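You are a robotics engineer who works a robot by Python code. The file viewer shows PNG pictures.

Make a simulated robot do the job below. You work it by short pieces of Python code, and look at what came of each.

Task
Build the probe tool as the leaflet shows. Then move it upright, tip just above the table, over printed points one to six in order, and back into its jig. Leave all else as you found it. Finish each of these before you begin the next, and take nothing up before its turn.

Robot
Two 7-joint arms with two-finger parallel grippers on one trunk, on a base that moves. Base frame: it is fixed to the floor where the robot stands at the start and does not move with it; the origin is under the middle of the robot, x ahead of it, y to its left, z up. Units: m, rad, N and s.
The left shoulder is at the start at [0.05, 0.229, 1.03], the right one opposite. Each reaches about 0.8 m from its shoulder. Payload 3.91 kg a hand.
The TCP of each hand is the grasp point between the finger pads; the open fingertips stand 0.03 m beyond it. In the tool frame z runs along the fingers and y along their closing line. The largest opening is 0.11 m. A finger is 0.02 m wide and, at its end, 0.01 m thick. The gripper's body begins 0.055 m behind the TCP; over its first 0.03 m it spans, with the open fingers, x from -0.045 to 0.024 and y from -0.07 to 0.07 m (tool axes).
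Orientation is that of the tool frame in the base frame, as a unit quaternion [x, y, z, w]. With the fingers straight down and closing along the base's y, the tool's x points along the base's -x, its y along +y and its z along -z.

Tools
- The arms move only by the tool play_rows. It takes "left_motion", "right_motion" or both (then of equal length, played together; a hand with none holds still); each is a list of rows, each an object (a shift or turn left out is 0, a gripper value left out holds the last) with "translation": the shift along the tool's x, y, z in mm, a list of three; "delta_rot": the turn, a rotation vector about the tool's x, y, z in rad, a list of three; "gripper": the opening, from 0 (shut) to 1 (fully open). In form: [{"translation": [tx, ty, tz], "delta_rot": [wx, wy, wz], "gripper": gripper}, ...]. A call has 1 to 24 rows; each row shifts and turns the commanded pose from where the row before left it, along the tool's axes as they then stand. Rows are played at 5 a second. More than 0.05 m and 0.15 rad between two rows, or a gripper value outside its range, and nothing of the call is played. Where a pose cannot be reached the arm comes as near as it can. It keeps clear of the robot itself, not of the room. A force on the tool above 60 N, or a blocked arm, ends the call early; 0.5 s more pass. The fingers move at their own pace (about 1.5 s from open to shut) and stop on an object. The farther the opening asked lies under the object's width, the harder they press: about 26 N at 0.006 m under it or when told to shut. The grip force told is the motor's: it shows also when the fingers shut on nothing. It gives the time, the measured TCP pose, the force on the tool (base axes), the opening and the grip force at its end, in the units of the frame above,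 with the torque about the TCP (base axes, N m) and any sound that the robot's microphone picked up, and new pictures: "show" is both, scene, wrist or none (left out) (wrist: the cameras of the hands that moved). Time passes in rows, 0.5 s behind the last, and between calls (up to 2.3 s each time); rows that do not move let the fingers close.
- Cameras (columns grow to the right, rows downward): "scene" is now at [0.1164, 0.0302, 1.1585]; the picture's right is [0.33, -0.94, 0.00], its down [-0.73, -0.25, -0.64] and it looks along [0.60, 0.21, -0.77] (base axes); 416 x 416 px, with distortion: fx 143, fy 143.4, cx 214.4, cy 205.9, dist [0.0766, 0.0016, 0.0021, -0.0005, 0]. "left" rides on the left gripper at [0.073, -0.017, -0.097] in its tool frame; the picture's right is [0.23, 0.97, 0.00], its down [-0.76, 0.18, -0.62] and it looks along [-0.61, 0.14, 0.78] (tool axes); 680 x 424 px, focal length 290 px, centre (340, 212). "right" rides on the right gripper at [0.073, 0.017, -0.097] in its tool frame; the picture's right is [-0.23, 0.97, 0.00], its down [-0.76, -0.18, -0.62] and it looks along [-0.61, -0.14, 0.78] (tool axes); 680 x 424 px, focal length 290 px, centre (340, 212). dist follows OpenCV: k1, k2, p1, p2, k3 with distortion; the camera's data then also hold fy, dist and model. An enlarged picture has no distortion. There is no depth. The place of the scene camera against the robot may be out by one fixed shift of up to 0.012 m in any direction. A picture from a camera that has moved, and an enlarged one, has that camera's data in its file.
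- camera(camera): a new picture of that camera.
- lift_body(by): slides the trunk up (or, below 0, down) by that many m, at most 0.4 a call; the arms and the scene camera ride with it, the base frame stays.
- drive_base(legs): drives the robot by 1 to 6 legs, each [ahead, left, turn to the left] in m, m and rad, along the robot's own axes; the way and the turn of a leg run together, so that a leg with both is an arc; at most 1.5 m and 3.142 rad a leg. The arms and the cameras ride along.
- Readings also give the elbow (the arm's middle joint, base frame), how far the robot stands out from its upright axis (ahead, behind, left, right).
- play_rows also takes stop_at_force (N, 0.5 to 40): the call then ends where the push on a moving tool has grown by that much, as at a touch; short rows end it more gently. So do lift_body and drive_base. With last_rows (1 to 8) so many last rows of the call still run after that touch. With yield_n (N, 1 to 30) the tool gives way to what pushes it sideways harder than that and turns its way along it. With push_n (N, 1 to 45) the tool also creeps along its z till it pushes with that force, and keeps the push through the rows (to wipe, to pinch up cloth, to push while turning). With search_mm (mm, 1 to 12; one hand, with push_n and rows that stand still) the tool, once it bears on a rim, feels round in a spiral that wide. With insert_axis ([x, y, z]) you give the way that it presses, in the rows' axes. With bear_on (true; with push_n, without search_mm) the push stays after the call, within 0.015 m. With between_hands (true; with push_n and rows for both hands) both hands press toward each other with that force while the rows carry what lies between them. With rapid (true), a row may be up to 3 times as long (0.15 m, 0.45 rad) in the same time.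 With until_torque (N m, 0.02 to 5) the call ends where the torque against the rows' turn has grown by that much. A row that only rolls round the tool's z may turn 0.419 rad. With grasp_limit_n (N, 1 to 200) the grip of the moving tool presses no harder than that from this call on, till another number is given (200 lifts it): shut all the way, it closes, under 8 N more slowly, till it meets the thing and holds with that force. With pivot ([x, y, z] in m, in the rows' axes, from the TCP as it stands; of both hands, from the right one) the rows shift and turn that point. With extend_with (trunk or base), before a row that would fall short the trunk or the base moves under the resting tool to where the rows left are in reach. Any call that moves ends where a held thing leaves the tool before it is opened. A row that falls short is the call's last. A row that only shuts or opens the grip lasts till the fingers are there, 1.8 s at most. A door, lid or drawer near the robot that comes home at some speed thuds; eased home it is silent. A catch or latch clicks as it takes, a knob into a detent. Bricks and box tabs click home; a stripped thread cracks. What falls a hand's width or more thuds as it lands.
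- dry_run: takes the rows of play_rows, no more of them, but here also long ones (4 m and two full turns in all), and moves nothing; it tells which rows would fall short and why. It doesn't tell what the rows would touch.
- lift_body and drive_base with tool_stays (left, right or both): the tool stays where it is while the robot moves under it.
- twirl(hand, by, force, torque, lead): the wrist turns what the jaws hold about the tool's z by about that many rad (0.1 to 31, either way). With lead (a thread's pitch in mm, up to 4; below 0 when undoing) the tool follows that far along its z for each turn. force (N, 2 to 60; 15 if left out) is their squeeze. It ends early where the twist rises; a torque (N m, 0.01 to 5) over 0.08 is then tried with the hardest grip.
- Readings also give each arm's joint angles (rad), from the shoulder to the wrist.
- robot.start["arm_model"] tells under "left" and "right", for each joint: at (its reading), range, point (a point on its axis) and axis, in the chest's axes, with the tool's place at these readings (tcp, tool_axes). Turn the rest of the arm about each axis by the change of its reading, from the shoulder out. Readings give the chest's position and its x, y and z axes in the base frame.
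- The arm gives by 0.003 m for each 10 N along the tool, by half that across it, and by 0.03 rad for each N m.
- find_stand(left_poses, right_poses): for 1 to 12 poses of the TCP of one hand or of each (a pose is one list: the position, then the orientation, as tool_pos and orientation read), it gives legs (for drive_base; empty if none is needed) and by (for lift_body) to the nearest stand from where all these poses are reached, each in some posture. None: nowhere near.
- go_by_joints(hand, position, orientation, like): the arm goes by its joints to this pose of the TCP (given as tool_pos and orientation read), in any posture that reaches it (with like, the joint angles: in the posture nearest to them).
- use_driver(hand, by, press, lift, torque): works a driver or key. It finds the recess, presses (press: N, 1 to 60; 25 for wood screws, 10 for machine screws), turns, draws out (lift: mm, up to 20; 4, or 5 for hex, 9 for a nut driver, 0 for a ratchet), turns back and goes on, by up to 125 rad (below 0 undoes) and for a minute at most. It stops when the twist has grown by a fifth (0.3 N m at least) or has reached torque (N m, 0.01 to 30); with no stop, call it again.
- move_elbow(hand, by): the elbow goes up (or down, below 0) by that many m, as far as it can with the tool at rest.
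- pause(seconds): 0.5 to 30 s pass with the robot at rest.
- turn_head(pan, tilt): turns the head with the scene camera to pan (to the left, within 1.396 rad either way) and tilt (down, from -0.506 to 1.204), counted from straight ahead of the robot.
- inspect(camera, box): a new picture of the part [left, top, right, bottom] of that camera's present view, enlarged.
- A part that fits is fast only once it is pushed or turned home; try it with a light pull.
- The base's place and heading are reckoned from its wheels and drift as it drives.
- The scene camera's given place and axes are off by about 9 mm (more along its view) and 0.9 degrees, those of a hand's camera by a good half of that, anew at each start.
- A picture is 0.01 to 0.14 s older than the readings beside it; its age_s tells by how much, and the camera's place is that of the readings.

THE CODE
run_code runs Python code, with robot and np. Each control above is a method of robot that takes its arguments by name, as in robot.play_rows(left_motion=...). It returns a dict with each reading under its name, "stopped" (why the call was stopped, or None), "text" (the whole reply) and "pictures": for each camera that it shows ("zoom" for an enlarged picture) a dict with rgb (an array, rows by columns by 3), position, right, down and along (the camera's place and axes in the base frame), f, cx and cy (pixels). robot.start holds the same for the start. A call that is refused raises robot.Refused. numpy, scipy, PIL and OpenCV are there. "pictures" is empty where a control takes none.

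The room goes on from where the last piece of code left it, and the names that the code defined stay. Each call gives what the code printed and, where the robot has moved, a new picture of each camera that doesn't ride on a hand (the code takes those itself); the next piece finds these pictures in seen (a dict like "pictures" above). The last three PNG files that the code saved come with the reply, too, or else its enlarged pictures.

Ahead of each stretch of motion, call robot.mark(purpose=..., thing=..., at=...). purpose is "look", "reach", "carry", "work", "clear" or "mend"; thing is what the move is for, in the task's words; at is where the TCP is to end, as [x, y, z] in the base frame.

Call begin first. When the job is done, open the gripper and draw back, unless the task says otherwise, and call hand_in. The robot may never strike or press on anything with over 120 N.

Request:
begin()

```text
The code runs in /workdir/runs/start0.
time: 0.0
left_tool_pos: [0.3442, 0.0703, 0.5604]
left_orientation: [0.0, 1.0, 0.0, 0.0]
left_force: [0.1, 0.2, -0.8]
left_wrist_torque: [0.0, 0.01, 0.01]
left_grip_width: 0.1101
left_gripper_force: 0.0
left_joint angles: [0.073, 0.028, -0.545, 1.682, 0.061, -1.731, 0.552]
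left_elbow: [0.0908, 0.2278, 0.7215]
right_tool_pos: [0.3667, -0.2749, 0.5939]
right_orientation: [0.0, 1.0, 0.0, -0.001]
right_force: [0.2, 0.0, -0.3]
right_wrist_torque: [0.0, -0.03, -0.02]
right_grip_width: 0.11
right_gripper_force: 0.1
right_joint angles: [0.218, 0.773, -0.62, 1.833, 0.749, -1.539, 0.621]
right_elbow: [0.1168, -0.4378, 0.8088]
trunk travel left (down, up): [-0.25, 0.253]
robot x, y, heading: [0.0014, 0.0, -0.003]
stands out: [0.415, 0.295, 0.295, 0.512]
chest position: [0.0011, 0.0011, 1.0292]
chest axes: [[1.0, 0.0, 0.0], [0.0, 1.0, 0.0], [0.0, 0.0, 1.0]]
head pan, tilt: [0.333, 0.883]
at 0 s; pictures: scene
```

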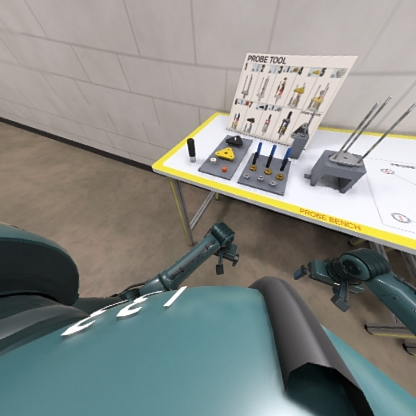

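```python
print(robot.start.keys())
print(robot.start['arm_model'])
from PIL import Image
import cv2
def sv(p,name,scale=1):
    im=Image.fromarray(p['rgb'] if isinstance(p,dict) else p)
    if scale!=1: im=im.resize((int(im.width*scale),int(im.height*scale)),Image.LANCZOS)
    im.save(name)
r=robot.inspect(camera='scene',box=[220,45,360,185])
z=r['pictures']['zoom']; print(z['rgb'].shape,{k:v for k,v in z.items() if k!='rgb'})
r=robot.inspect(camera='scene',box=[180,120,320,215])
r=robot.inspect(camera='scene',box=[290,85,416,235])
```

```text
dict_keys(['stopped', 'text', 'time', 'left_tool_pos', 'left_orientation', 'left_force', 'left_wrist_torque', 'left_grip_width', 'left_gripper_force', 'left_joint angles', 'left_elbow', 'right_tool_pos', 'right_orientation', 'right_force', 'right_wrist_torque', 'right_grip_width', 'right_gripper_force', 'right_joint angles', 'right_elbow', 'trunk travel left (down, up)', 'robot x, y, heading', 'stands out', 'chest position', 'chest axes', 'head pan, tilt', 'pictures', 'arm_model'])
{'left': {'at': [0.07261, 0.02758, -0.54437, 1.68285, 0.06178, -1.73049, 0.55187], 'range': [[-1.15192, 2.96706], [-0.40143, 2.56563], [-2.56563, 2.56563], [0.03491, 2.51327], [-2.86234, 2.86234], [-2.00713, 2.00713], [-3.00197, 3.00197]], 'point': [[0.05, 0.1646, 0.0], [0.05, 0.229, 0.0], [0.0568, 0.2316, -0.0927], [0.0896, 0.2272, -0.3081], [0.1737, 0.1769, -0.3125], [0.3452, 0.0713, -0.2801], [0.3452, 0.0713, -0.3351]], 'axis': [[0.0, -1.0, 0.0], [0.9974, 0.0, 0.0726], [-0.0726, -0.0275, 0.997], [-0.5148, -0.8551, -0.0611], [-0.8407, 0.5175, -0.1591], [-0.5242, -0.8516, -0.0001], [0.0, -0.0001, 1.0]], 'slides': [False, False, False, False, False, False, False], 'tcp': [0.3452, 0.0713, -0.4701], 'tool_axes': [[-1.0, 0.0, 0.0], [0.0, 1.0, 0.0001], [0.0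, 0.0001, -1.0]]}, 'right': {'at': [0.21852, 0.77266, -0.61924, 1.83242, 0.74822, -1.54025, 0.62099], 'range': [[-1.15192, 2.96706], [-0.40143, 2.56563], [-2.56563, 2.56563], [0.03491, 2.51327], [-2.86234, 2.86234], [-2.00713, 2.00713], [-3.00197, 3.00197]], 'point': [[0.05, -0.1646, 0.0], [0.05, -0.229, 0.0], [0.0644, -0.2939, -0.065], [0.1158, -0.4371, -0.2211], [0.2014, -0.3926, -0.2387], [0.3671, -0.2738, -0.2449], [0.3671, -0.2739, -0.2999]], 'axis': [[0.0, -1.0, 0.0], [-0.9762, 0.0, -0.2168], [0.1552, -0.6981, -0.699], [0.4434, -0.5831, 0.6808], [0.8126, 0.582, -0.0307], [0.5823, -0.813, 0.001], [0.0005, -0.0009, -1.0]], 'slides': [False, False, False, False, False, False, False], 'tcp': [0.3672, -0.274, -0.4349], 'tool_axes': [[-1.0, -0.0005, -0.0005], [-0.0005, 1.0, -0.0009], [0.0005, -0.0009, -1.0]]}}
(416, 416, 3) {'position': array([0.1164, 0.0302, 1.1585]), 'right': array([ 0.3274, -0.9449,  0.    ]), 'down': array([-0.7299, -0.2529, -0.635 ]), 'along': array([ 0.6   ,  0.2079, -0.7725]), 'f': 454.8, 'cx': -16.7, 'cy': 476.0, 'age_s': 0.053}
at 0 s; pictures: 002_zoom.png, 003_zoom.png, 004_zoom.png
```

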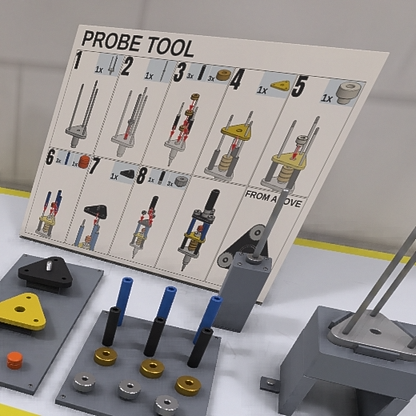

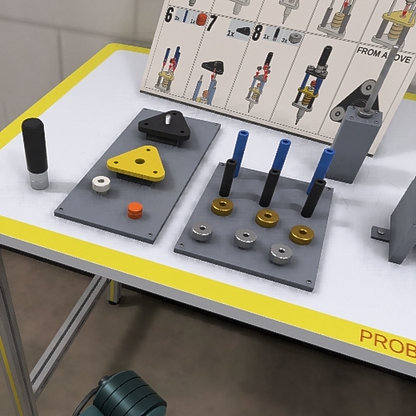

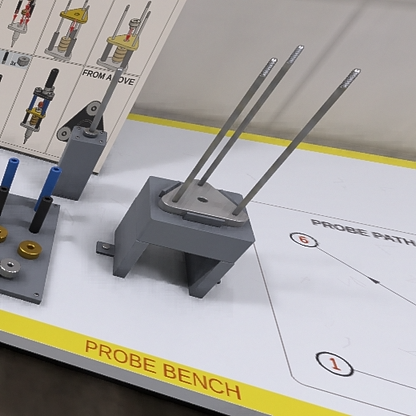

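```python
def zoom(box,name=None,cam='scene',scale=2):
    r=robot.inspect(camera=cam,box=box); z=r['pictures']['zoom']
    if name: sv(z,name,scale)
    return z
zoom([236,55,296,115],'a.png')
zoom([280,60,340,120],'b.png')
zoom([222,95,282,155],'c.png')
```

```text
at 0 s; pictures: a.png, b.png, c.png
```

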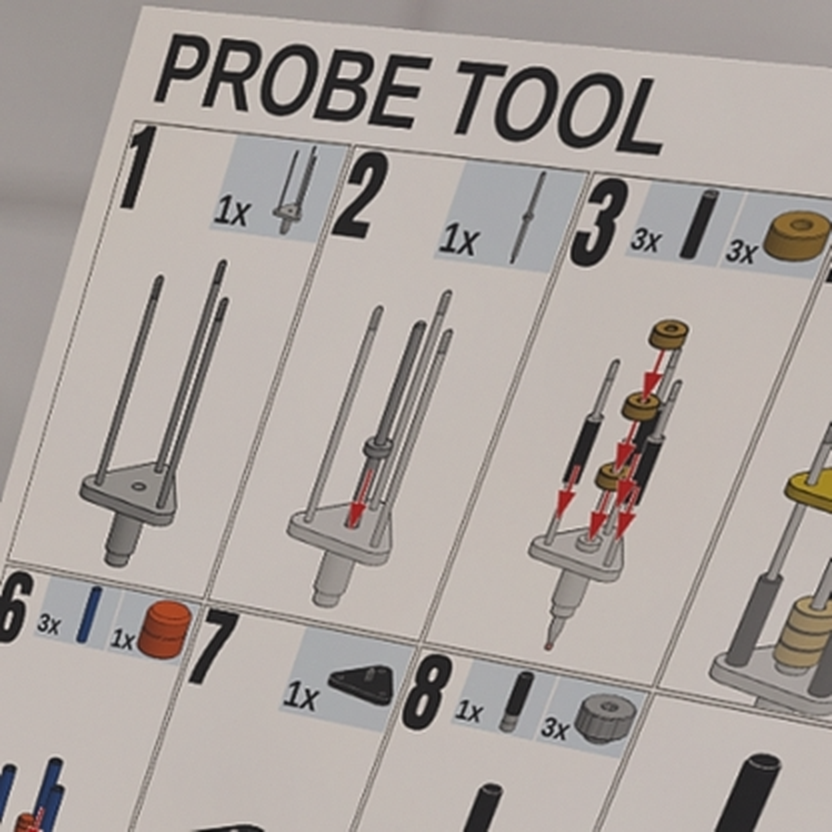

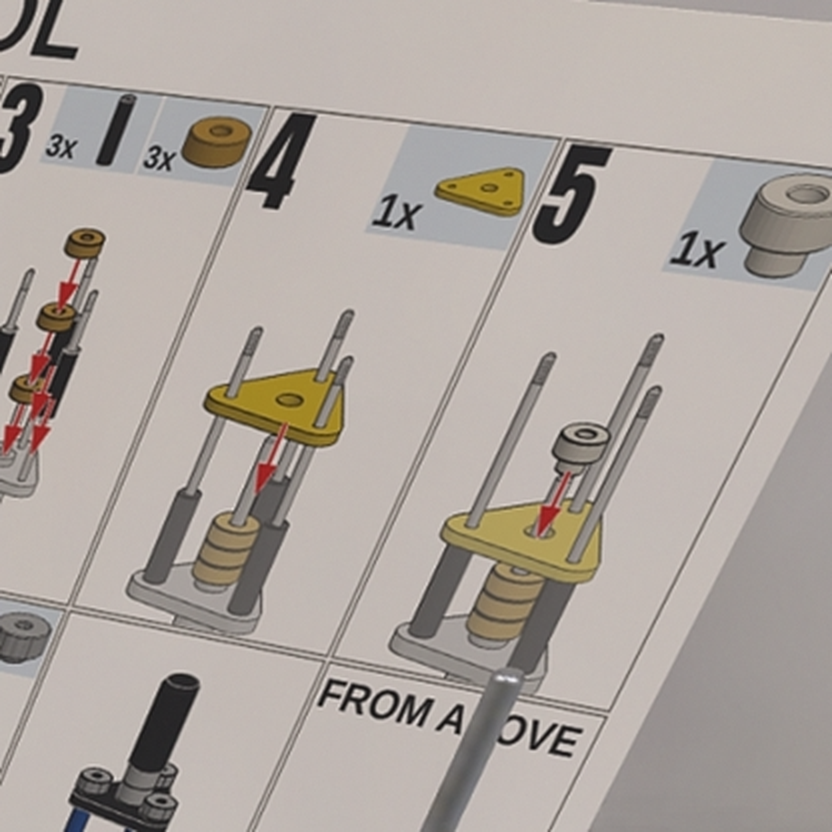

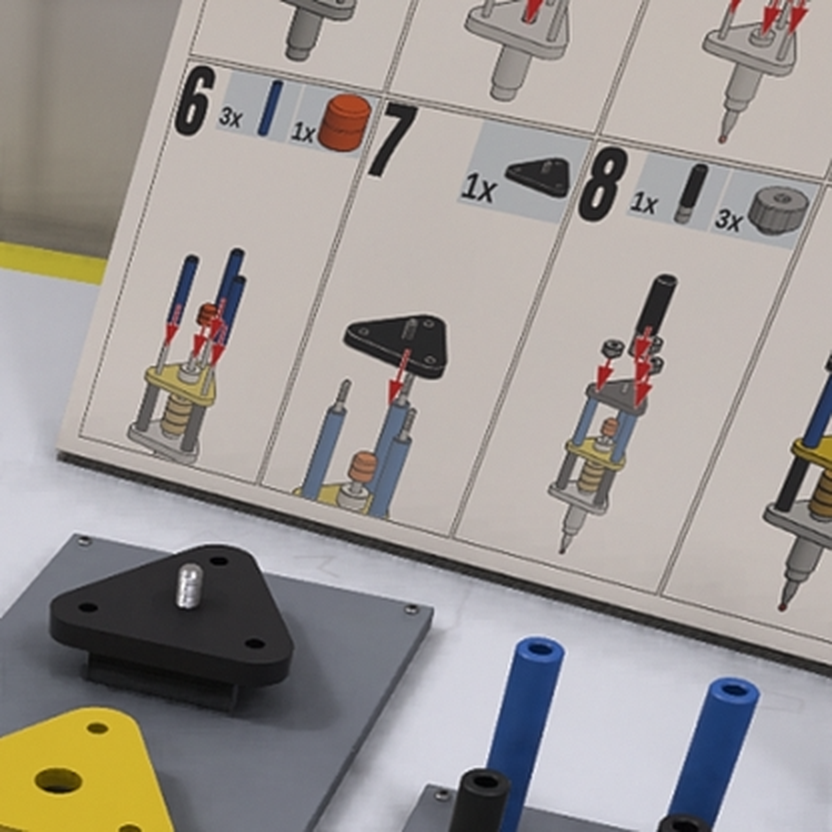

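```python
zoom([262,100,322,160],'a.png')
zoom([180,128,250,188],'b.png')
zoom([232,138,302,208],'c.png')
```

```text
at 0 s; pictures: a.png, b.png, c.png
```

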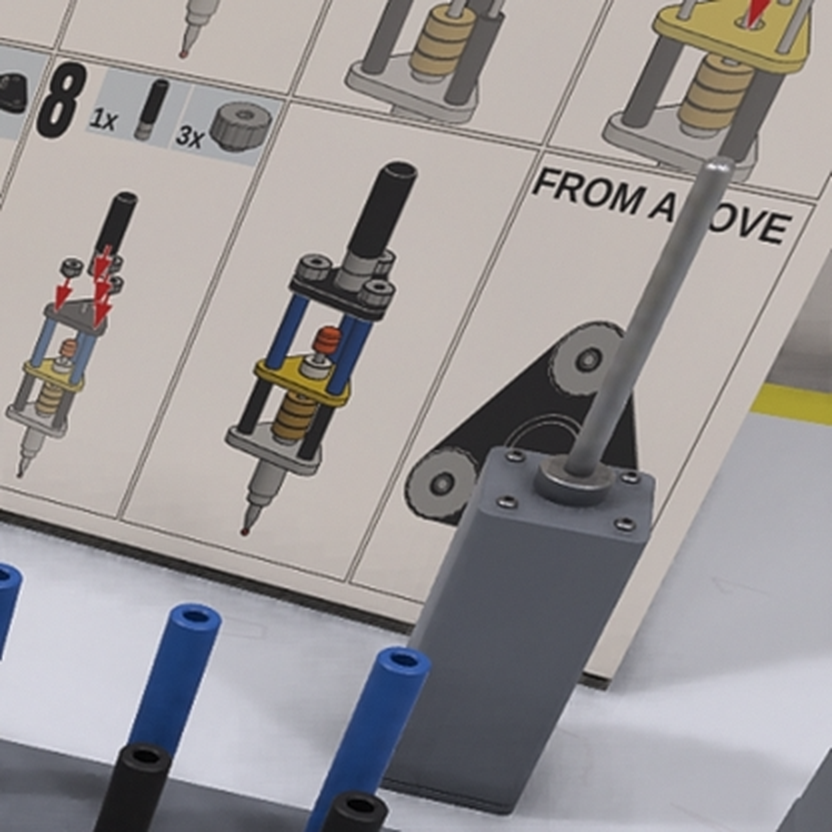

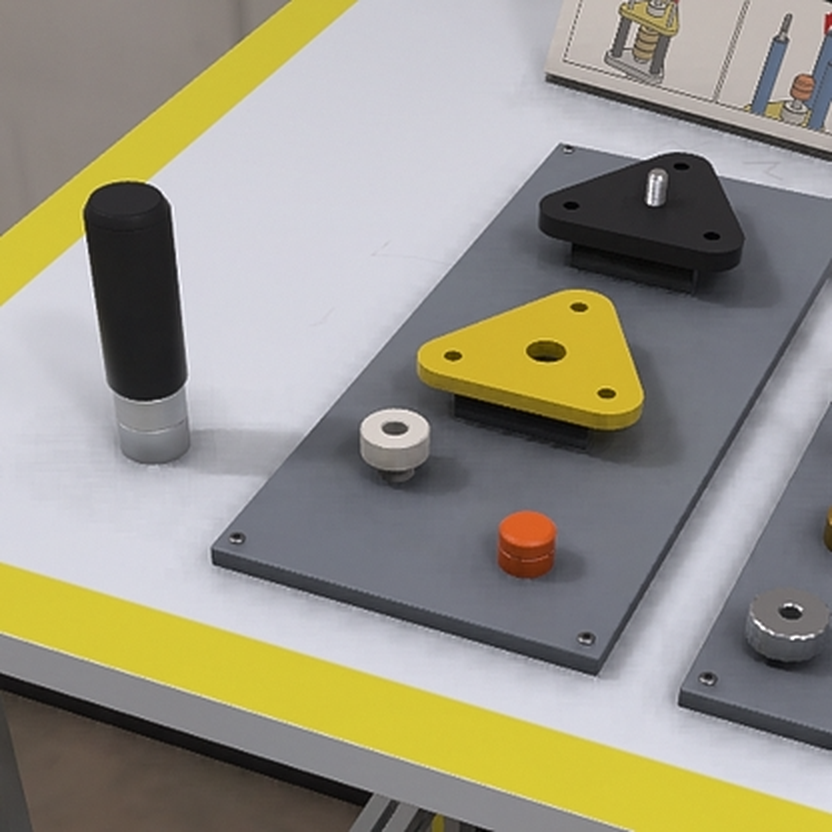

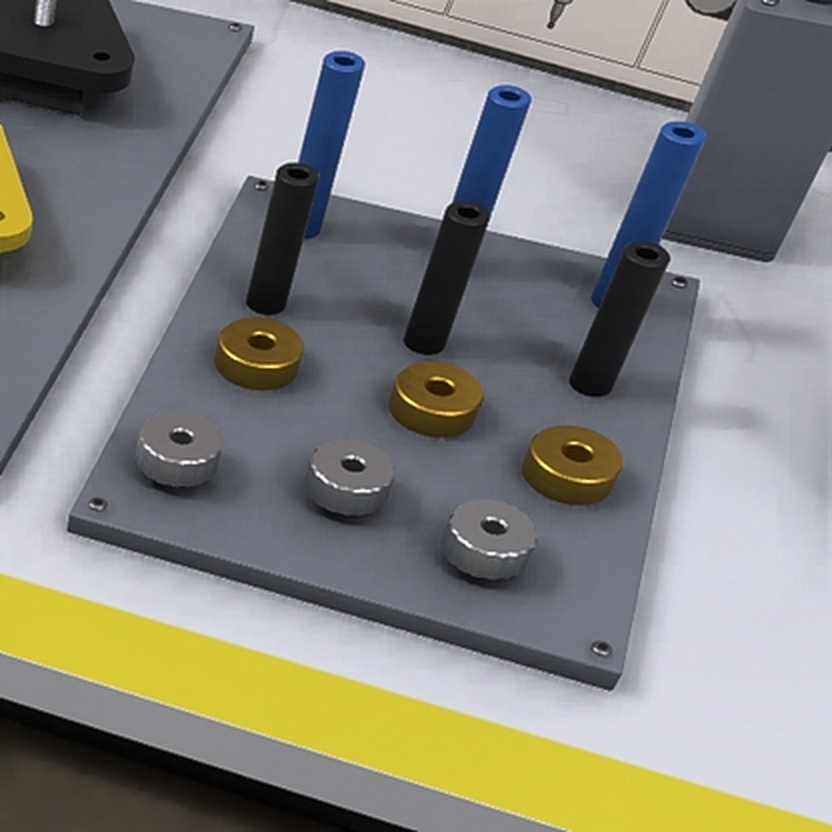

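```python
zoom([300,130,370,200],'a.png')
zoom([228,100,262,134],'b.png')
zoom([250,107,284,141],'c.png')
```

```text
at 0 s; pictures: a.png, b.png, c.png
```

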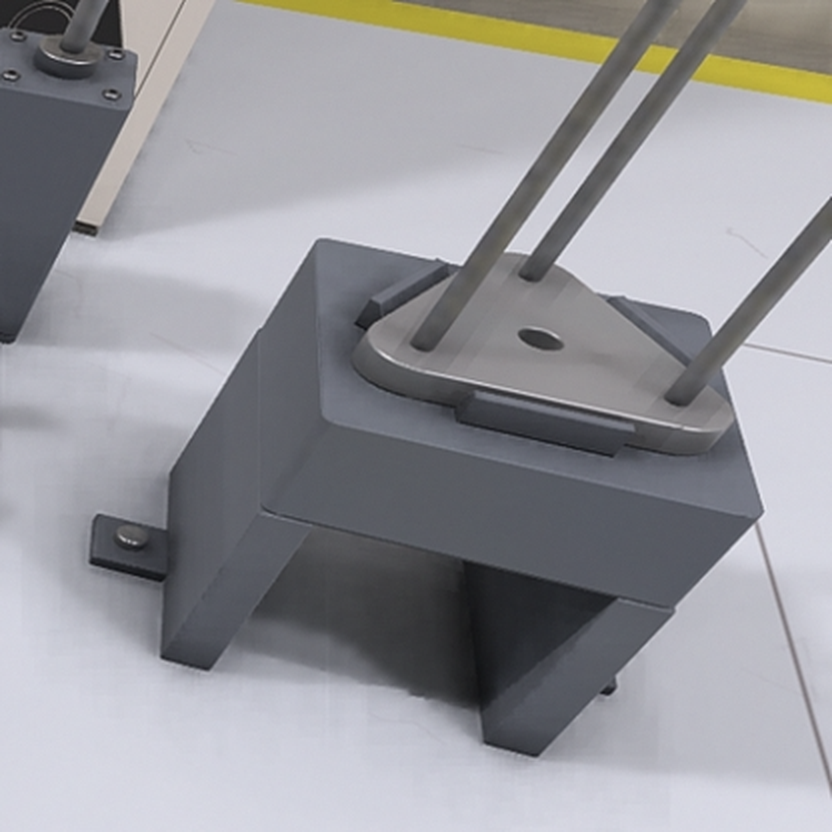

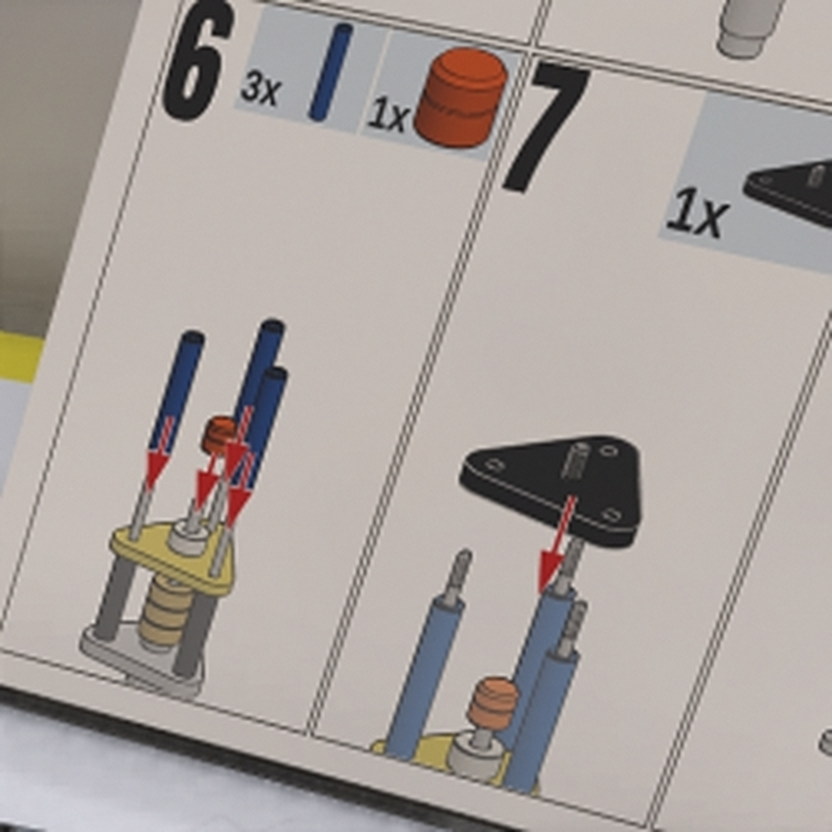

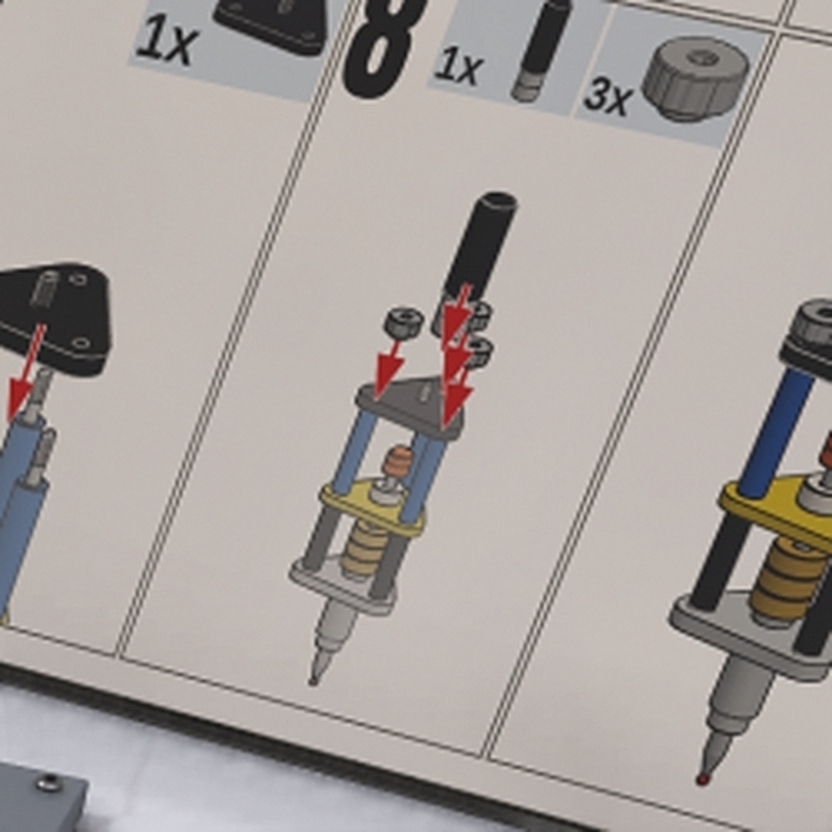

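```python
import pickle
S0=robot.start['pictures']['scene']
Z0={}
for nm,b in dict(tray1=[180,128,250,188],tray2=[232,138,302,208],jig=[300,130,370,200],rods=[335,85,416,166],shaft=[272,105,332,165],edge=[140,140,240,240],edge2=[300,170,416,286]).items():
    Z0[nm]=zoom(b)
L=robot.camera(camera='left')['pictures']['left'];R=robot.camera(camera='right')['pictures']['right']
sv(L,'a.png');sv(R,'b.png')
robot.mark(purpose='look',thing='printed points and jig',at=list(robot.start['right_tool_pos']))
r=robot.turn_head(pan=-0.25,tilt=0.75)
print(r['text'])
S1=r['pictures']['scene']; sv(S1,'c.png',2)
print({k:v for k,v in S1.items() if k!='rgb'})
print({k:v for k,v in S0.items() if k!='rgb'})
```

```text
time: 1.4
left_tool_pos: [0.3442, 0.0703, 0.5604]
left_orientation: [0.0, 1.0, 0.0, 0.0]
left_force: [0.2, 0.0, 0.3]
left_wrist_torque: [0.03, 0.01, 0.0]
left_grip_width: 0.1101
left_gripper_force: 0.0
left_joint angles: [0.073, 0.028, -0.545, 1.682, 0.061, -1.731, 0.552]
left_elbow: [0.0908, 0.2278, 0.7215]
right_tool_pos: [0.3667, -0.2749, 0.5939]
right_orientation: [0.0, 1.0, 0.0, -0.001]
right_force: [-1.0, -0.3, 0.4]
right_wrist_torque: [0.0, -0.01, 0.0]
right_grip_width: 0.11
right_gripper_force: 0.0
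right_joint angles: [0.218, 0.773, -0.62, 1.833, 0.749, -1.539, 0.621]
right_elbow: [0.1168, -0.4378, 0.8088]
trunk travel left (down, up): [-0.25, 0.253]
robot x, y, heading: [0.0014, 0.0, -0.003]
stands out: [0.415, 0.295, 0.295, 0.512]
chest position: [0.0011, 0.0011, 1.0292]
chest axes: [[1.0, 0.0, 0.0], [0.0, 1.0, 0.0], [0.0, 0.0, 1.0]]
head pan, tilt: [-0.25, 0.749]
{'position': array([ 0.1272, -0.0249,  1.1714]), 'right': array([-0.2464, -0.9692,  0.    ]), 'down': array([-0.6603,  0.1679, -0.732 ]), 'along': array([ 0.7094, -0.1803, -0.6813]), 'f': 143.0, 'cx': 214.4, 'cy': 205.9, 'fy': 143.4, 'dist': array([ 0.0766,  0.0016,  0.0021, -0.0005,  0.    ]), 'model': 'radial', 'age_s': 0.038}
{'position': array([0.1164, 0.0302, 1.1585]), 'right': array([ 0.3274, -0.9449,  0.    ]), 'down': array([-0.7299, -0.2529, -0.635 ]), 'along': array([ 0.6   ,  0.2079, -0.7725]), 'f': 143.0, 'cx': 214.4, 'cy': 205.9, 'fy': 143.4, 'dist': array([ 0.0766,  0.0016,  0.0021, -0.0005,  0.    ]), 'model': 'radial', 'age_s': 0.053}
at 1 s; pictures: scene, a.png, b.png, c.png
```

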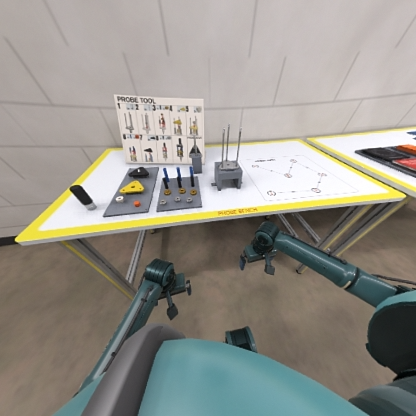

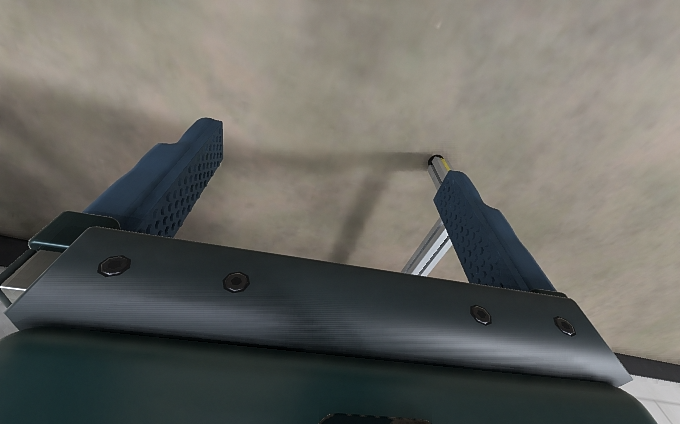

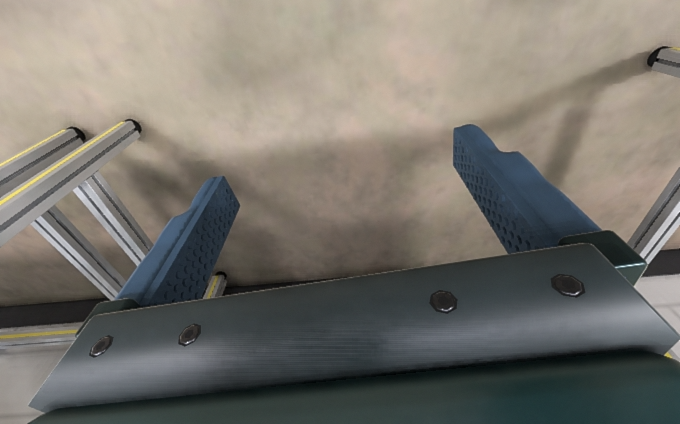

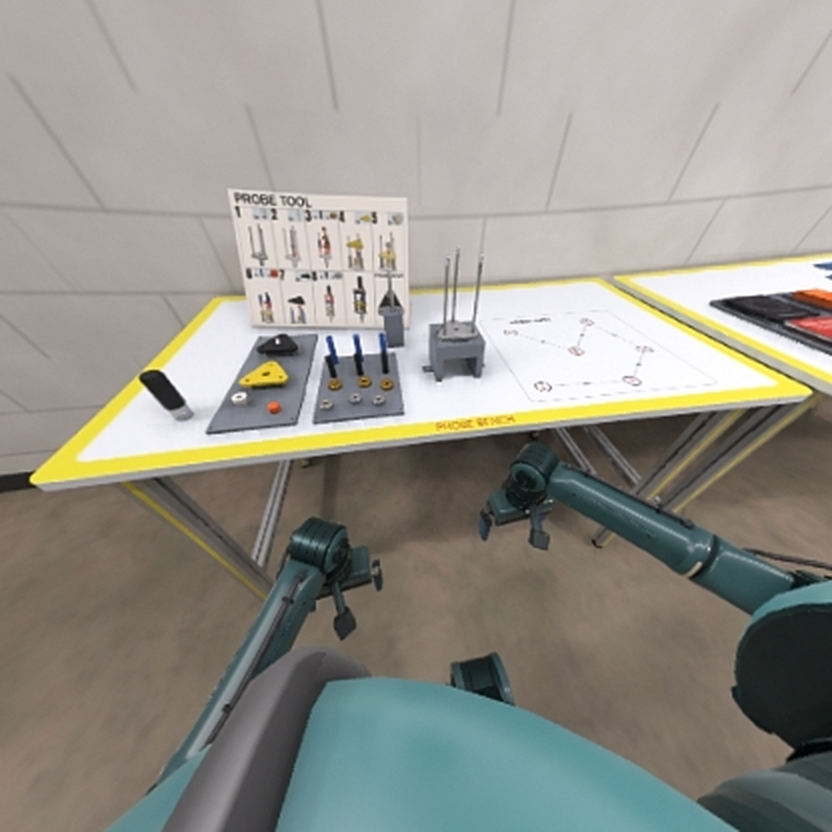

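```python
Z1={}
for nm,b in dict(tray1=[95,160,165,230],tray2=[150,155,210,215],jig=[200,140,260,200],rods=[200,115,260,175],shaft=[170,125,225,180],path=[235,120,365,250],handle=[60,165,120,225]).items():
    Z1[nm]=zoom(b)
sv(Z1['path'],'a.png',2);sv(Z1['tray2'],'b.png',2);sv(Z1['rods'],'c.png',2)
```

```text
at 1 s; pictures: a.png, b.png, c.png
```

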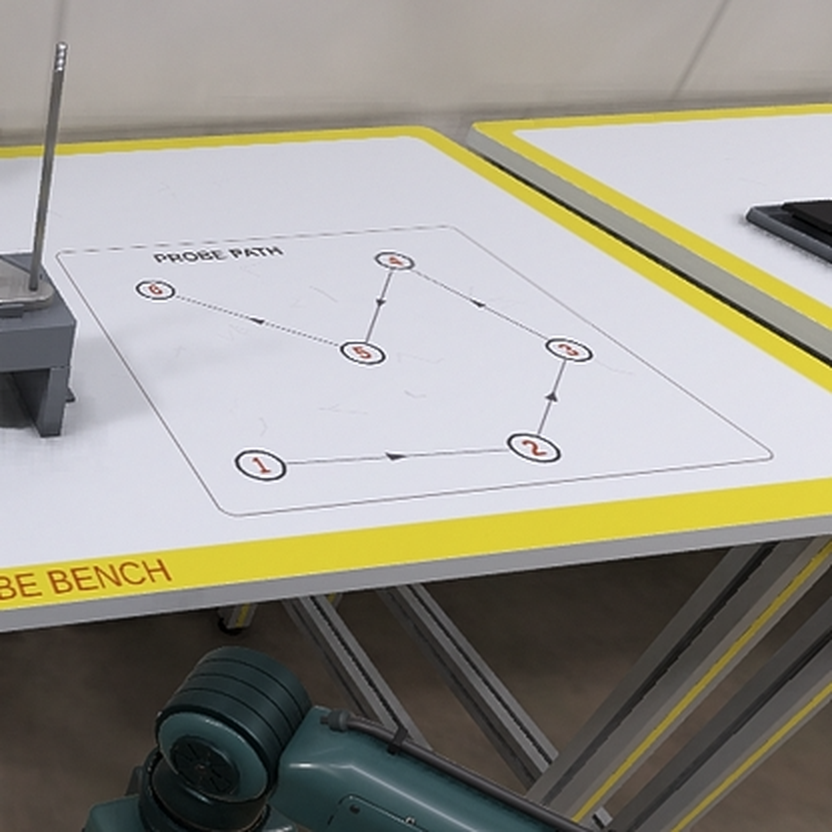

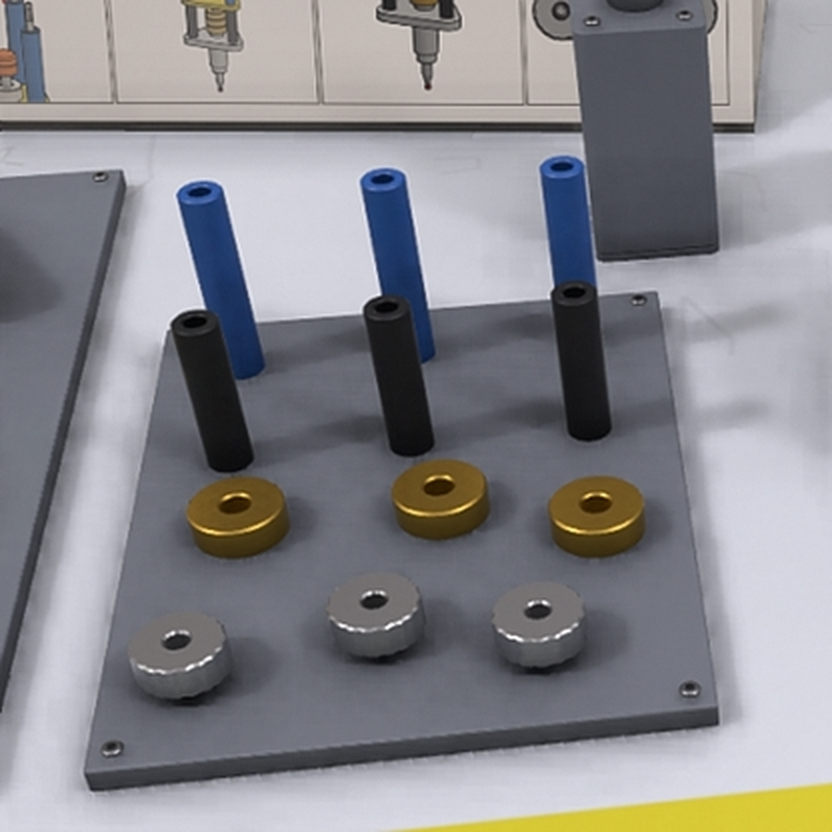

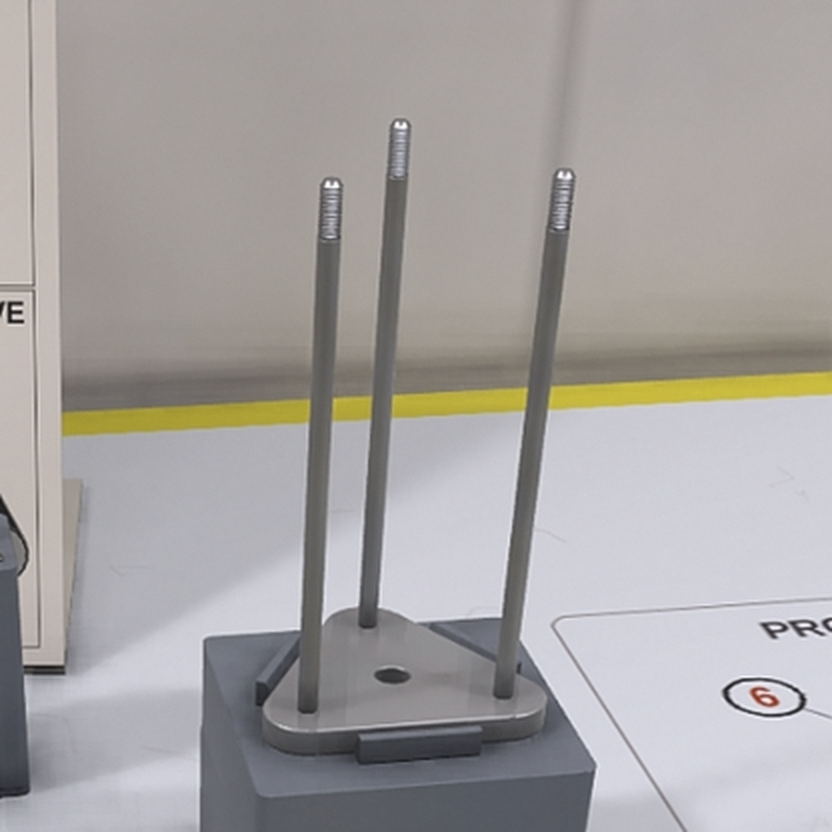

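```python
from scipy.spatial.transform import Rotation as Rot
from scipy.optimize import least_squares
np.set_printoptions(precision=4,suppress=True,linewidth=160)
def camR(p):
    M=np.stack([p['right'],p['down'],p['along']],1).astype(float)
    U,_,V=np.linalg.svd(M); return U@V
def ray(p,uv,s=1):
    u=(uv[0]+.5)/s-.5; v=(uv[1]+.5)/s-.5
    if 'dist' in p and p.get('dist') is not None:
        K=np.array([[p['f'],0,p['cx']],[0,p.get('fy',p['f']),p['cy']],[0,0,1]])
        x,y=cv2.undistortPoints(np.array([[[u,v]]],float),K,np.array(p['dist']))[0,0]
    else: x=(u-p['cx'])/p['f']; y=(v-p['cy'])/p['f']
    d=camR(p)@np.array([x,y,1]); return np.array(p['position'],float),d/np.linalg.norm(d)
def proj(p,X,s=1):
    c=camR(p).T@(np.array(X)-p['position'])
    return (np.array([p['f']*c[0]/c[2]+p['cx'],p['f']*c[1]/c[2]+p['cy']])+.5)*s-.5
def tri(rays):
    A=np.zeros((3,3));b=np.zeros(3)
    for o,d in rays:
        M=np.eye(3)-np.outer(d,d);A+=M;b+=M@o
    X=np.linalg.solve(A,b)
    return X,[float(np.linalg.norm(np.cross(X-o,d))*1000) for o,d in rays]
def onz(p,uv,z,s=1):
    o,d=ray(p,uv,s); return o+d*(z-o[2])/d[2]
for a,b in [((97,503),(112,748)),((601,649),(689,689)),((679,282),(639,299)),((343,61),(201,191)),((682,132),(563,165)),((296,174),(195,321)),((646,253),(574,292)),((181,436),(176,640)),((576,451),(596,502))]:
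    print(tri([ray(Z0['tray2'],a,2),ray(Z1['tray2'],b,2)]))
print(tri([ray(Z0['jig'],(540,338),2),ray(Z1['rods'],(391,674),2)]))
```

```text
(array([0.529 , 0.0765, 0.8145]), [2.3729361700267018, 2.37293617002673])
(array([ 0.5095, -0.0692,  0.819 ]), [2.5359888424774457, 2.5359888424774297])
(array([ 0.705 , -0.0869,  0.8165]), [2.6089600551869334, 2.6089600551868855])
(array([0.7068, 0.041 , 0.8723]), [2.4363268780302443, 2.43632687803011])
(array([ 0.693 , -0.0665,  0.8739]), [2.425696325800965, 2.4256963258008173])
(array([0.6551, 0.0458, 0.859 ]), [2.503552941565336, 2.5035529415652764])
(array([ 0.6375, -0.0612,  0.8632]), [2.290593959177829, 2.2905939591776177])
(array([0.5505, 0.0575, 0.8287]), [2.414182402430736, 2.414182402430738])
(array([ 0.5895, -0.0568,  0.8234]), [2.37218698037379, 2.372186980374009])
(array([ 0.6198, -0.2062,  0.9035]), [2.322721428121482, 2.322721428121537])
at 1 s; pictures: none, as the robot has not moved
```

```python
for z in (0.78,0.81):
    print(z)
    for uv in [(32,484),(200,457),(400,439),(600,417),(808,395),(605,277),(217,298)]:
        print(uv,onz(S1,uv,z,2))
    for i,uv in enumerate([(260,465),(533,447),(568,349),(394,260),(362,352),(155,289)]):
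        print(i+1,onz(Z1['path'],uv,z,2))
a=zoom([225,215,290,280],'a.png')
a=zoom([135,250,205,325],'b.png')
```

```text
0.78
(32, 484) [0.5311 0.4639 0.78  ]
(200, 457) [0.5241 0.2654 0.78  ]
(400, 439) [ 0.4789 -0.0592  0.78  ]
(600, 417) [ 0.4414 -0.4442  0.78  ]
(808, 395) [ 0.4046 -0.8483  0.78  ]
(605, 277) [ 1.0972 -0.9557  0.78  ]
(217, 298) [1.2317 0.4042 0.78  ]
1 [ 0.553  -0.3908  0.78  ]
2 [ 0.5245 -0.585   0.78  ]
3 [ 0.627  -0.7068  0.78  ]
4 [ 0.7965 -0.6699  0.78  ]
5 [ 0.6634 -0.5453  0.78  ]
6 [ 0.7995 -0.4329  0.78  ]
0.81
(32, 484) [0.5001 0.4265 0.81  ]
(200, 457) [0.4937 0.2431 0.81  ]
(400, 439) [ 0.4519 -0.0566  0.81  ]
(600, 417) [ 0.4173 -0.4121  0.81  ]
(808, 395) [ 0.3833 -0.7852  0.81  ]
(605, 277) [ 1.0228 -0.8843  0.81  ]
(217, 298) [1.1471 0.3713 0.81  ]
1 [ 0.5204 -0.3627  0.81  ]
2 [ 0.4941 -0.5421  0.81  ]
3 [ 0.5887 -0.6545  0.81  ]
4 [ 0.7452 -0.6205  0.81  ]
5 [ 0.6223 -0.5054  0.81  ]
6 [ 0.748  -0.4016  0.81  ]
at 1 s; pictures: a.png, b.png
```

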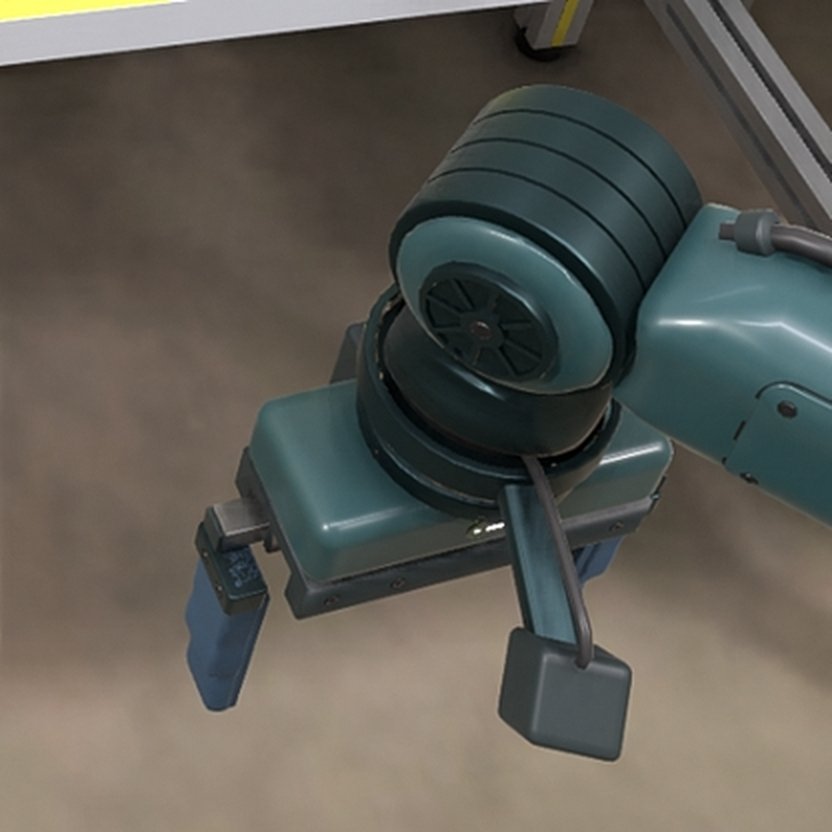

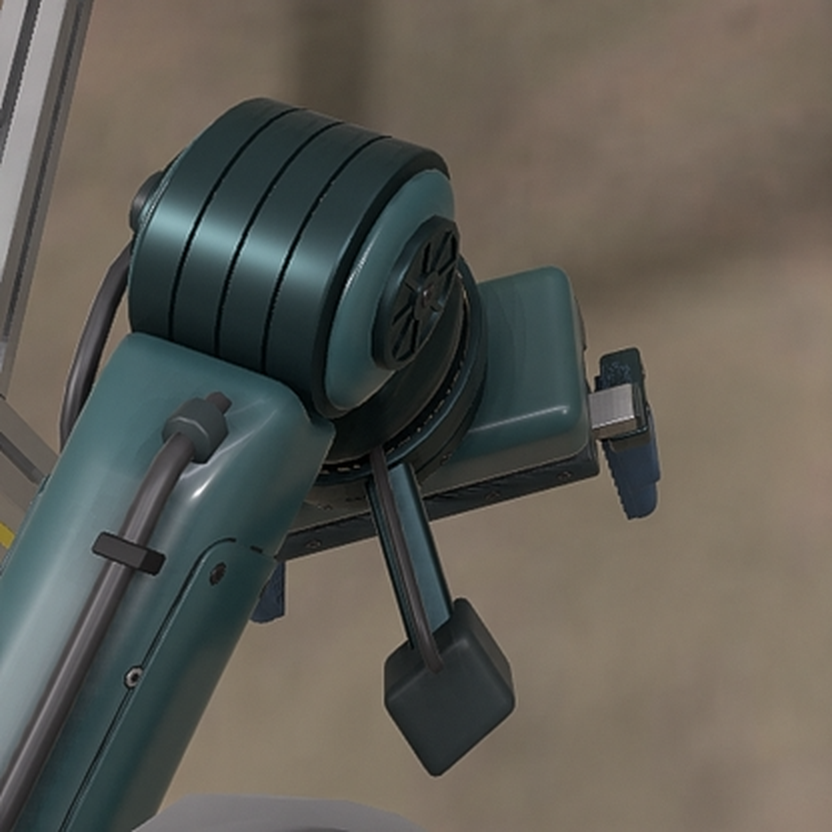

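```python
ST={'r':r}
def upd(r):
    ST['r']=r; return r
def pose(h,r=None):
    r=r or ST['r']; return np.array(r[h+'_tool_pos'],float),Rot.from_quat(r[h+'_orientation'])
def down(yaw=0.):
    return Rot.from_euler('z',yaw)*Rot.from_quat([0,1,0,0])
def brief(r,hs=('left',)):
    s=f"t={r['time']} stopped={r['stopped']}"
    for h in hs:
        p,R=pose(h,r); e=(R*down().inv()).as_rotvec()
        s+=f"\n {h} p={p} rot={e} F={r[h+'_force']} T={r[h+'_wrist_torque']} w={r[h+'_grip_width']} gf={r[h+'_gripper_force']} q={r[h+'_joint angles']}"
    known=('time','left_','right_','trunk travel','robot x','stands out','chest ','head pan')
    ex=[l for l in r['text'].split('\n') if not l.startswith(known)]
    print(s,*ex,sep='\n')
def rows_from(p0,R0,ps,Rs,gs=None):
    rows=[];p,R=p0,R0
    for i,(q,Q) in enumerate(zip(ps,Rs)):
        row={'translation':(R.inv().apply(q-p)*1000).tolist(),'delta_rot':(R.inv()*Q).as_rotvec().tolist()}
        if gs is not None and gs[i] is not None: row['gripper']=float(gs[i])
        rows.append(row);p,R=q,Q
    return rows
def blend(pts,rad):
    pts=[np.array(p,float) for p in pts]; out=[pts[0]]
    for i in range(1,len(pts)-1):
        a,b,c=pts[i-1],pts[i],pts[i+1]
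        ra=rad[i-1] if hasattr(rad,'__len__') else rad
        la,lc=np.linalg.norm(a-b),np.linalg.norm(c-b)
        if la<1e-6 or lc<1e-6: continue
        s=b+(a-b)/la*min(ra,la*(1 if i==1 else .5)); e=b+(c-b)/lc*min(ra,lc*(1 if i==len(pts)-2 else .5))
        for t in np.linspace(0,1,15): out.append((1-t)**2*s+2*t*(1-t)*b+t*t*e)
    out.append(pts[-1]); return np.array(out)
def path(h,pts,R1=None,step=0.042,rad=0.05,n=None,grip=None,gat=0.0,rspan=(0,1),start=None):
    p0,R0=start or pose(h); R1=R1 if R1 is not None else R0
    P=blend([p0]+list(pts),rad); s=np.r_[0,np.cumsum(np.linalg.norm(np.diff(P,axis=0),axis=1))]
    rv=(R0.inv()*R1).as_rotvec(); ang=np.linalg.norm(rv)
    def prof(n):
        w=np.minimum(1,np.minimum(np.arange(1,n+1)/2.5,np.arange(n,0,-1)/3.0)); return np.cumsum(w)/w.sum()
    def rp(u): return np.clip((u-rspan[0])/(rspan[1]-rspan[0]),0,1)
    if n is None:
        n=1
        while np.diff(np.r_[0,prof(n)]).max()*s[-1]>step or np.diff(np.r_[0,rp(prof(n))]).max()*ang>0.14: n+=1
    u=prof(n)
    ps=[np.array([np.interp(x*s[-1],s,P[:,k]) for k in range(3)]) for x in u]
    Rs=[R0*Rot.from_rotvec(rv*rp(x)) for x in u]
    gs=[grip if (grip is not None and x>=gat) else None for x in u]
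    return rows_from(p0,R0,ps,Rs,gs)
AM=robot.start['arm_model']
def fk(h,q,chest):
    m=AM[h]; T=np.eye(3); t=np.zeros(3); pts=[]
    for i in range(7):
        a=np.array(m['axis'][i]);a=a/np.linalg.norm(a);c=np.array(m['point'][i])
        pts.append(T@c+t)
        Ri=Rot.from_rotvec(a*(q[i]-m['at'][i])).as_matrix()
        t=T@(c-Ri@c)+t; T=T@Ri
    cp,cR=chest
    return cR@(T@np.array(m['tcp'])+t)+cp, cR@T@np.array(m['tool_axes']).T, [cR@x+cp for x in pts]
def ik(h,p,R,chest,q0):
    lo,hi=np.array(AM[h]['range']).T
    def f(q):
        a,B,_=fk(h,q,chest); return np.r_[(a-p)*10,Rot.from_matrix(B.T@R.as_matrix()).as_rotvec(),0.01*(q-q0)]
    s=least_squares(f,np.clip(q0,lo+.06,hi-.06),bounds=(lo+.05,hi-.05)); return s.x,np.linalg.norm(s.fun[:6])
print(pose('left')[0],r['left_tool_pos'],type(r['left_tool_pos']))
pl,_=pose('left');pr,_=pose('right')
ml=path('left',[pl+[-0.01,0.03,0.08],[0.33,0.16,0.80]],n=9)
mr=path('right',[pr+[-0.05,0,0.04],[0.315,-0.29,0.80]],n=9)
print(robot.dry_run(left_motion=ml,right_motion=mr)['text'])
```

```text
[0.3442 0.0703 0.5604] [0.3442, 0.0703, 0.5604] <class 'list'>
every row is in reach
at 1 s; pictures: scene
```

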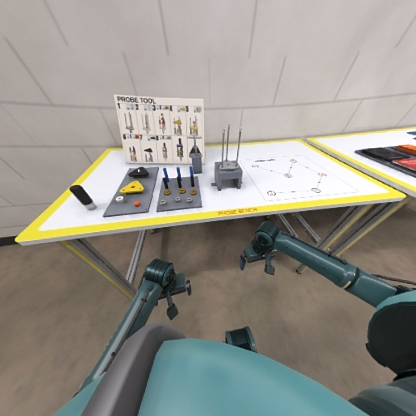

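```python
robot.mark(purpose='reach',thing='probe shaft (rise to working height)',at=[0.33,0.16,1.03])
r=upd(robot.play_rows(left_motion=ml,right_motion=mr)); brief(r,('left','right'))
if r['stopped'] is None:
    r=upd(robot.lift_body(by=0.23)); print(r['text'])
S2=robot.camera(camera='scene')['pictures']['scene']; sv(S2,'a.png',2)
```

```text
t=3.7 stopped=None
 left p=[0.3318 0.1608 0.7998] rot=[-0.002 -0.004  0.   ] F=[0.0, 0.0, 0.2] T=[-0.02, -0.02, 0.0] w=0.1101 gf=0.0 q=[0.801, 0.712, -0.881, 2.279, 1.194, -2.005, 1.281]
 right p=[ 0.3159 -0.2875  0.8007] rot=[-0.002  0.     0.   ] F=[0.4, -0.1, 0.2] T=[0.0, 0.03, -0.02] w=0.11 gf=0.0 q=[0.508, 1.19, -0.55, 2.34, 1.321, -1.792, 0.934]
left joints allow a turn about the tool's z of: [4.363, -1.571]
right joints allow a turn about the tool's z of: [2.094, -3.84]
time: 7.2
left_tool_pos: [0.3312, 0.1607, 1.0292]
left_orientation: [0.0, 1.0, -0.001, 0.001]
left_force: [-1.0, -0.2, 0.4]
left_wrist_torque: [0.02, 0.01, -0.01]
left_grip_width: 0.1101
left_gripper_force: 0.0
left_joint angles: [0.803, 0.71, -0.883, 2.278, 1.196, -2.007, 1.283]
left_elbow: [0.237, 0.4197, 1.0985]
right_tool_pos: [0.3152, -0.2884, 1.0308]
right_orientation: [0.0, 1.0, 0.0, -0.001]
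right_force: [-0.3, 0.3, 0.6]
right_wrist_torque: [0.0, -0.01, 0.0]
right_grip_width: 0.11
right_gripper_force: 0.0
right_joint angles: [0.51, 1.192, -0.546, 2.339, 1.326, -1.794, 0.932]
right_elbow: [0.1247, -0.5126, 1.1616]
trunk travel left (down, up): [-0.48, 0.023]
robot x, y, heading: [0.0014, 0.0, -0.003]
stands out: [0.376, 0.295, 0.49, 0.585]
chest position: [0.0008, 0.0009, 1.2593]
chest axes: [[1.0, 0.0, -0.0001], [0.0, 1.0, 0.0], [0.0001, 0.0, 1.0]]
head pan, tilt: [-0.25, 0.749]
at 7 s; pictures: scene, a.png
```

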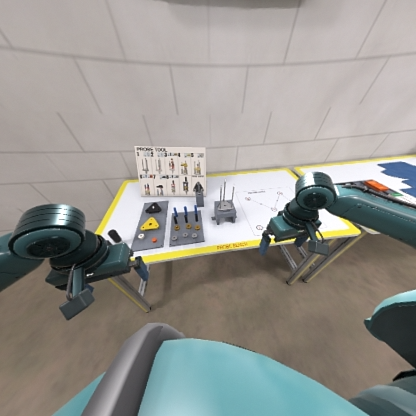

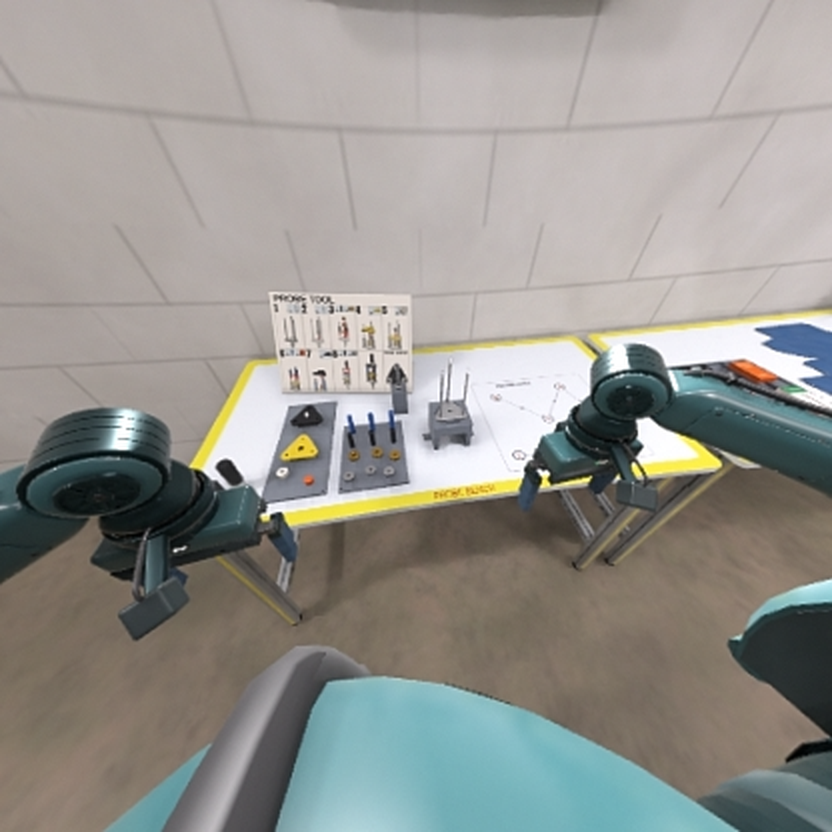

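```python
Z2={}
for nm,b in dict(tray1=[120,190,180,255],tray2=[160,195,215,250],jig=[185,172,245,232],path=[230,175,310,245],handle=[95,215,145,265]).items():
    Z2[nm]=zoom(b)
sv(Z2['tray1'],'a.png',2);sv(Z2['tray2'],'b.png',2);sv(Z2['jig'],'c.png',2)
```

```text
at 7 s; pictures: a.png, b.png, c.png
```

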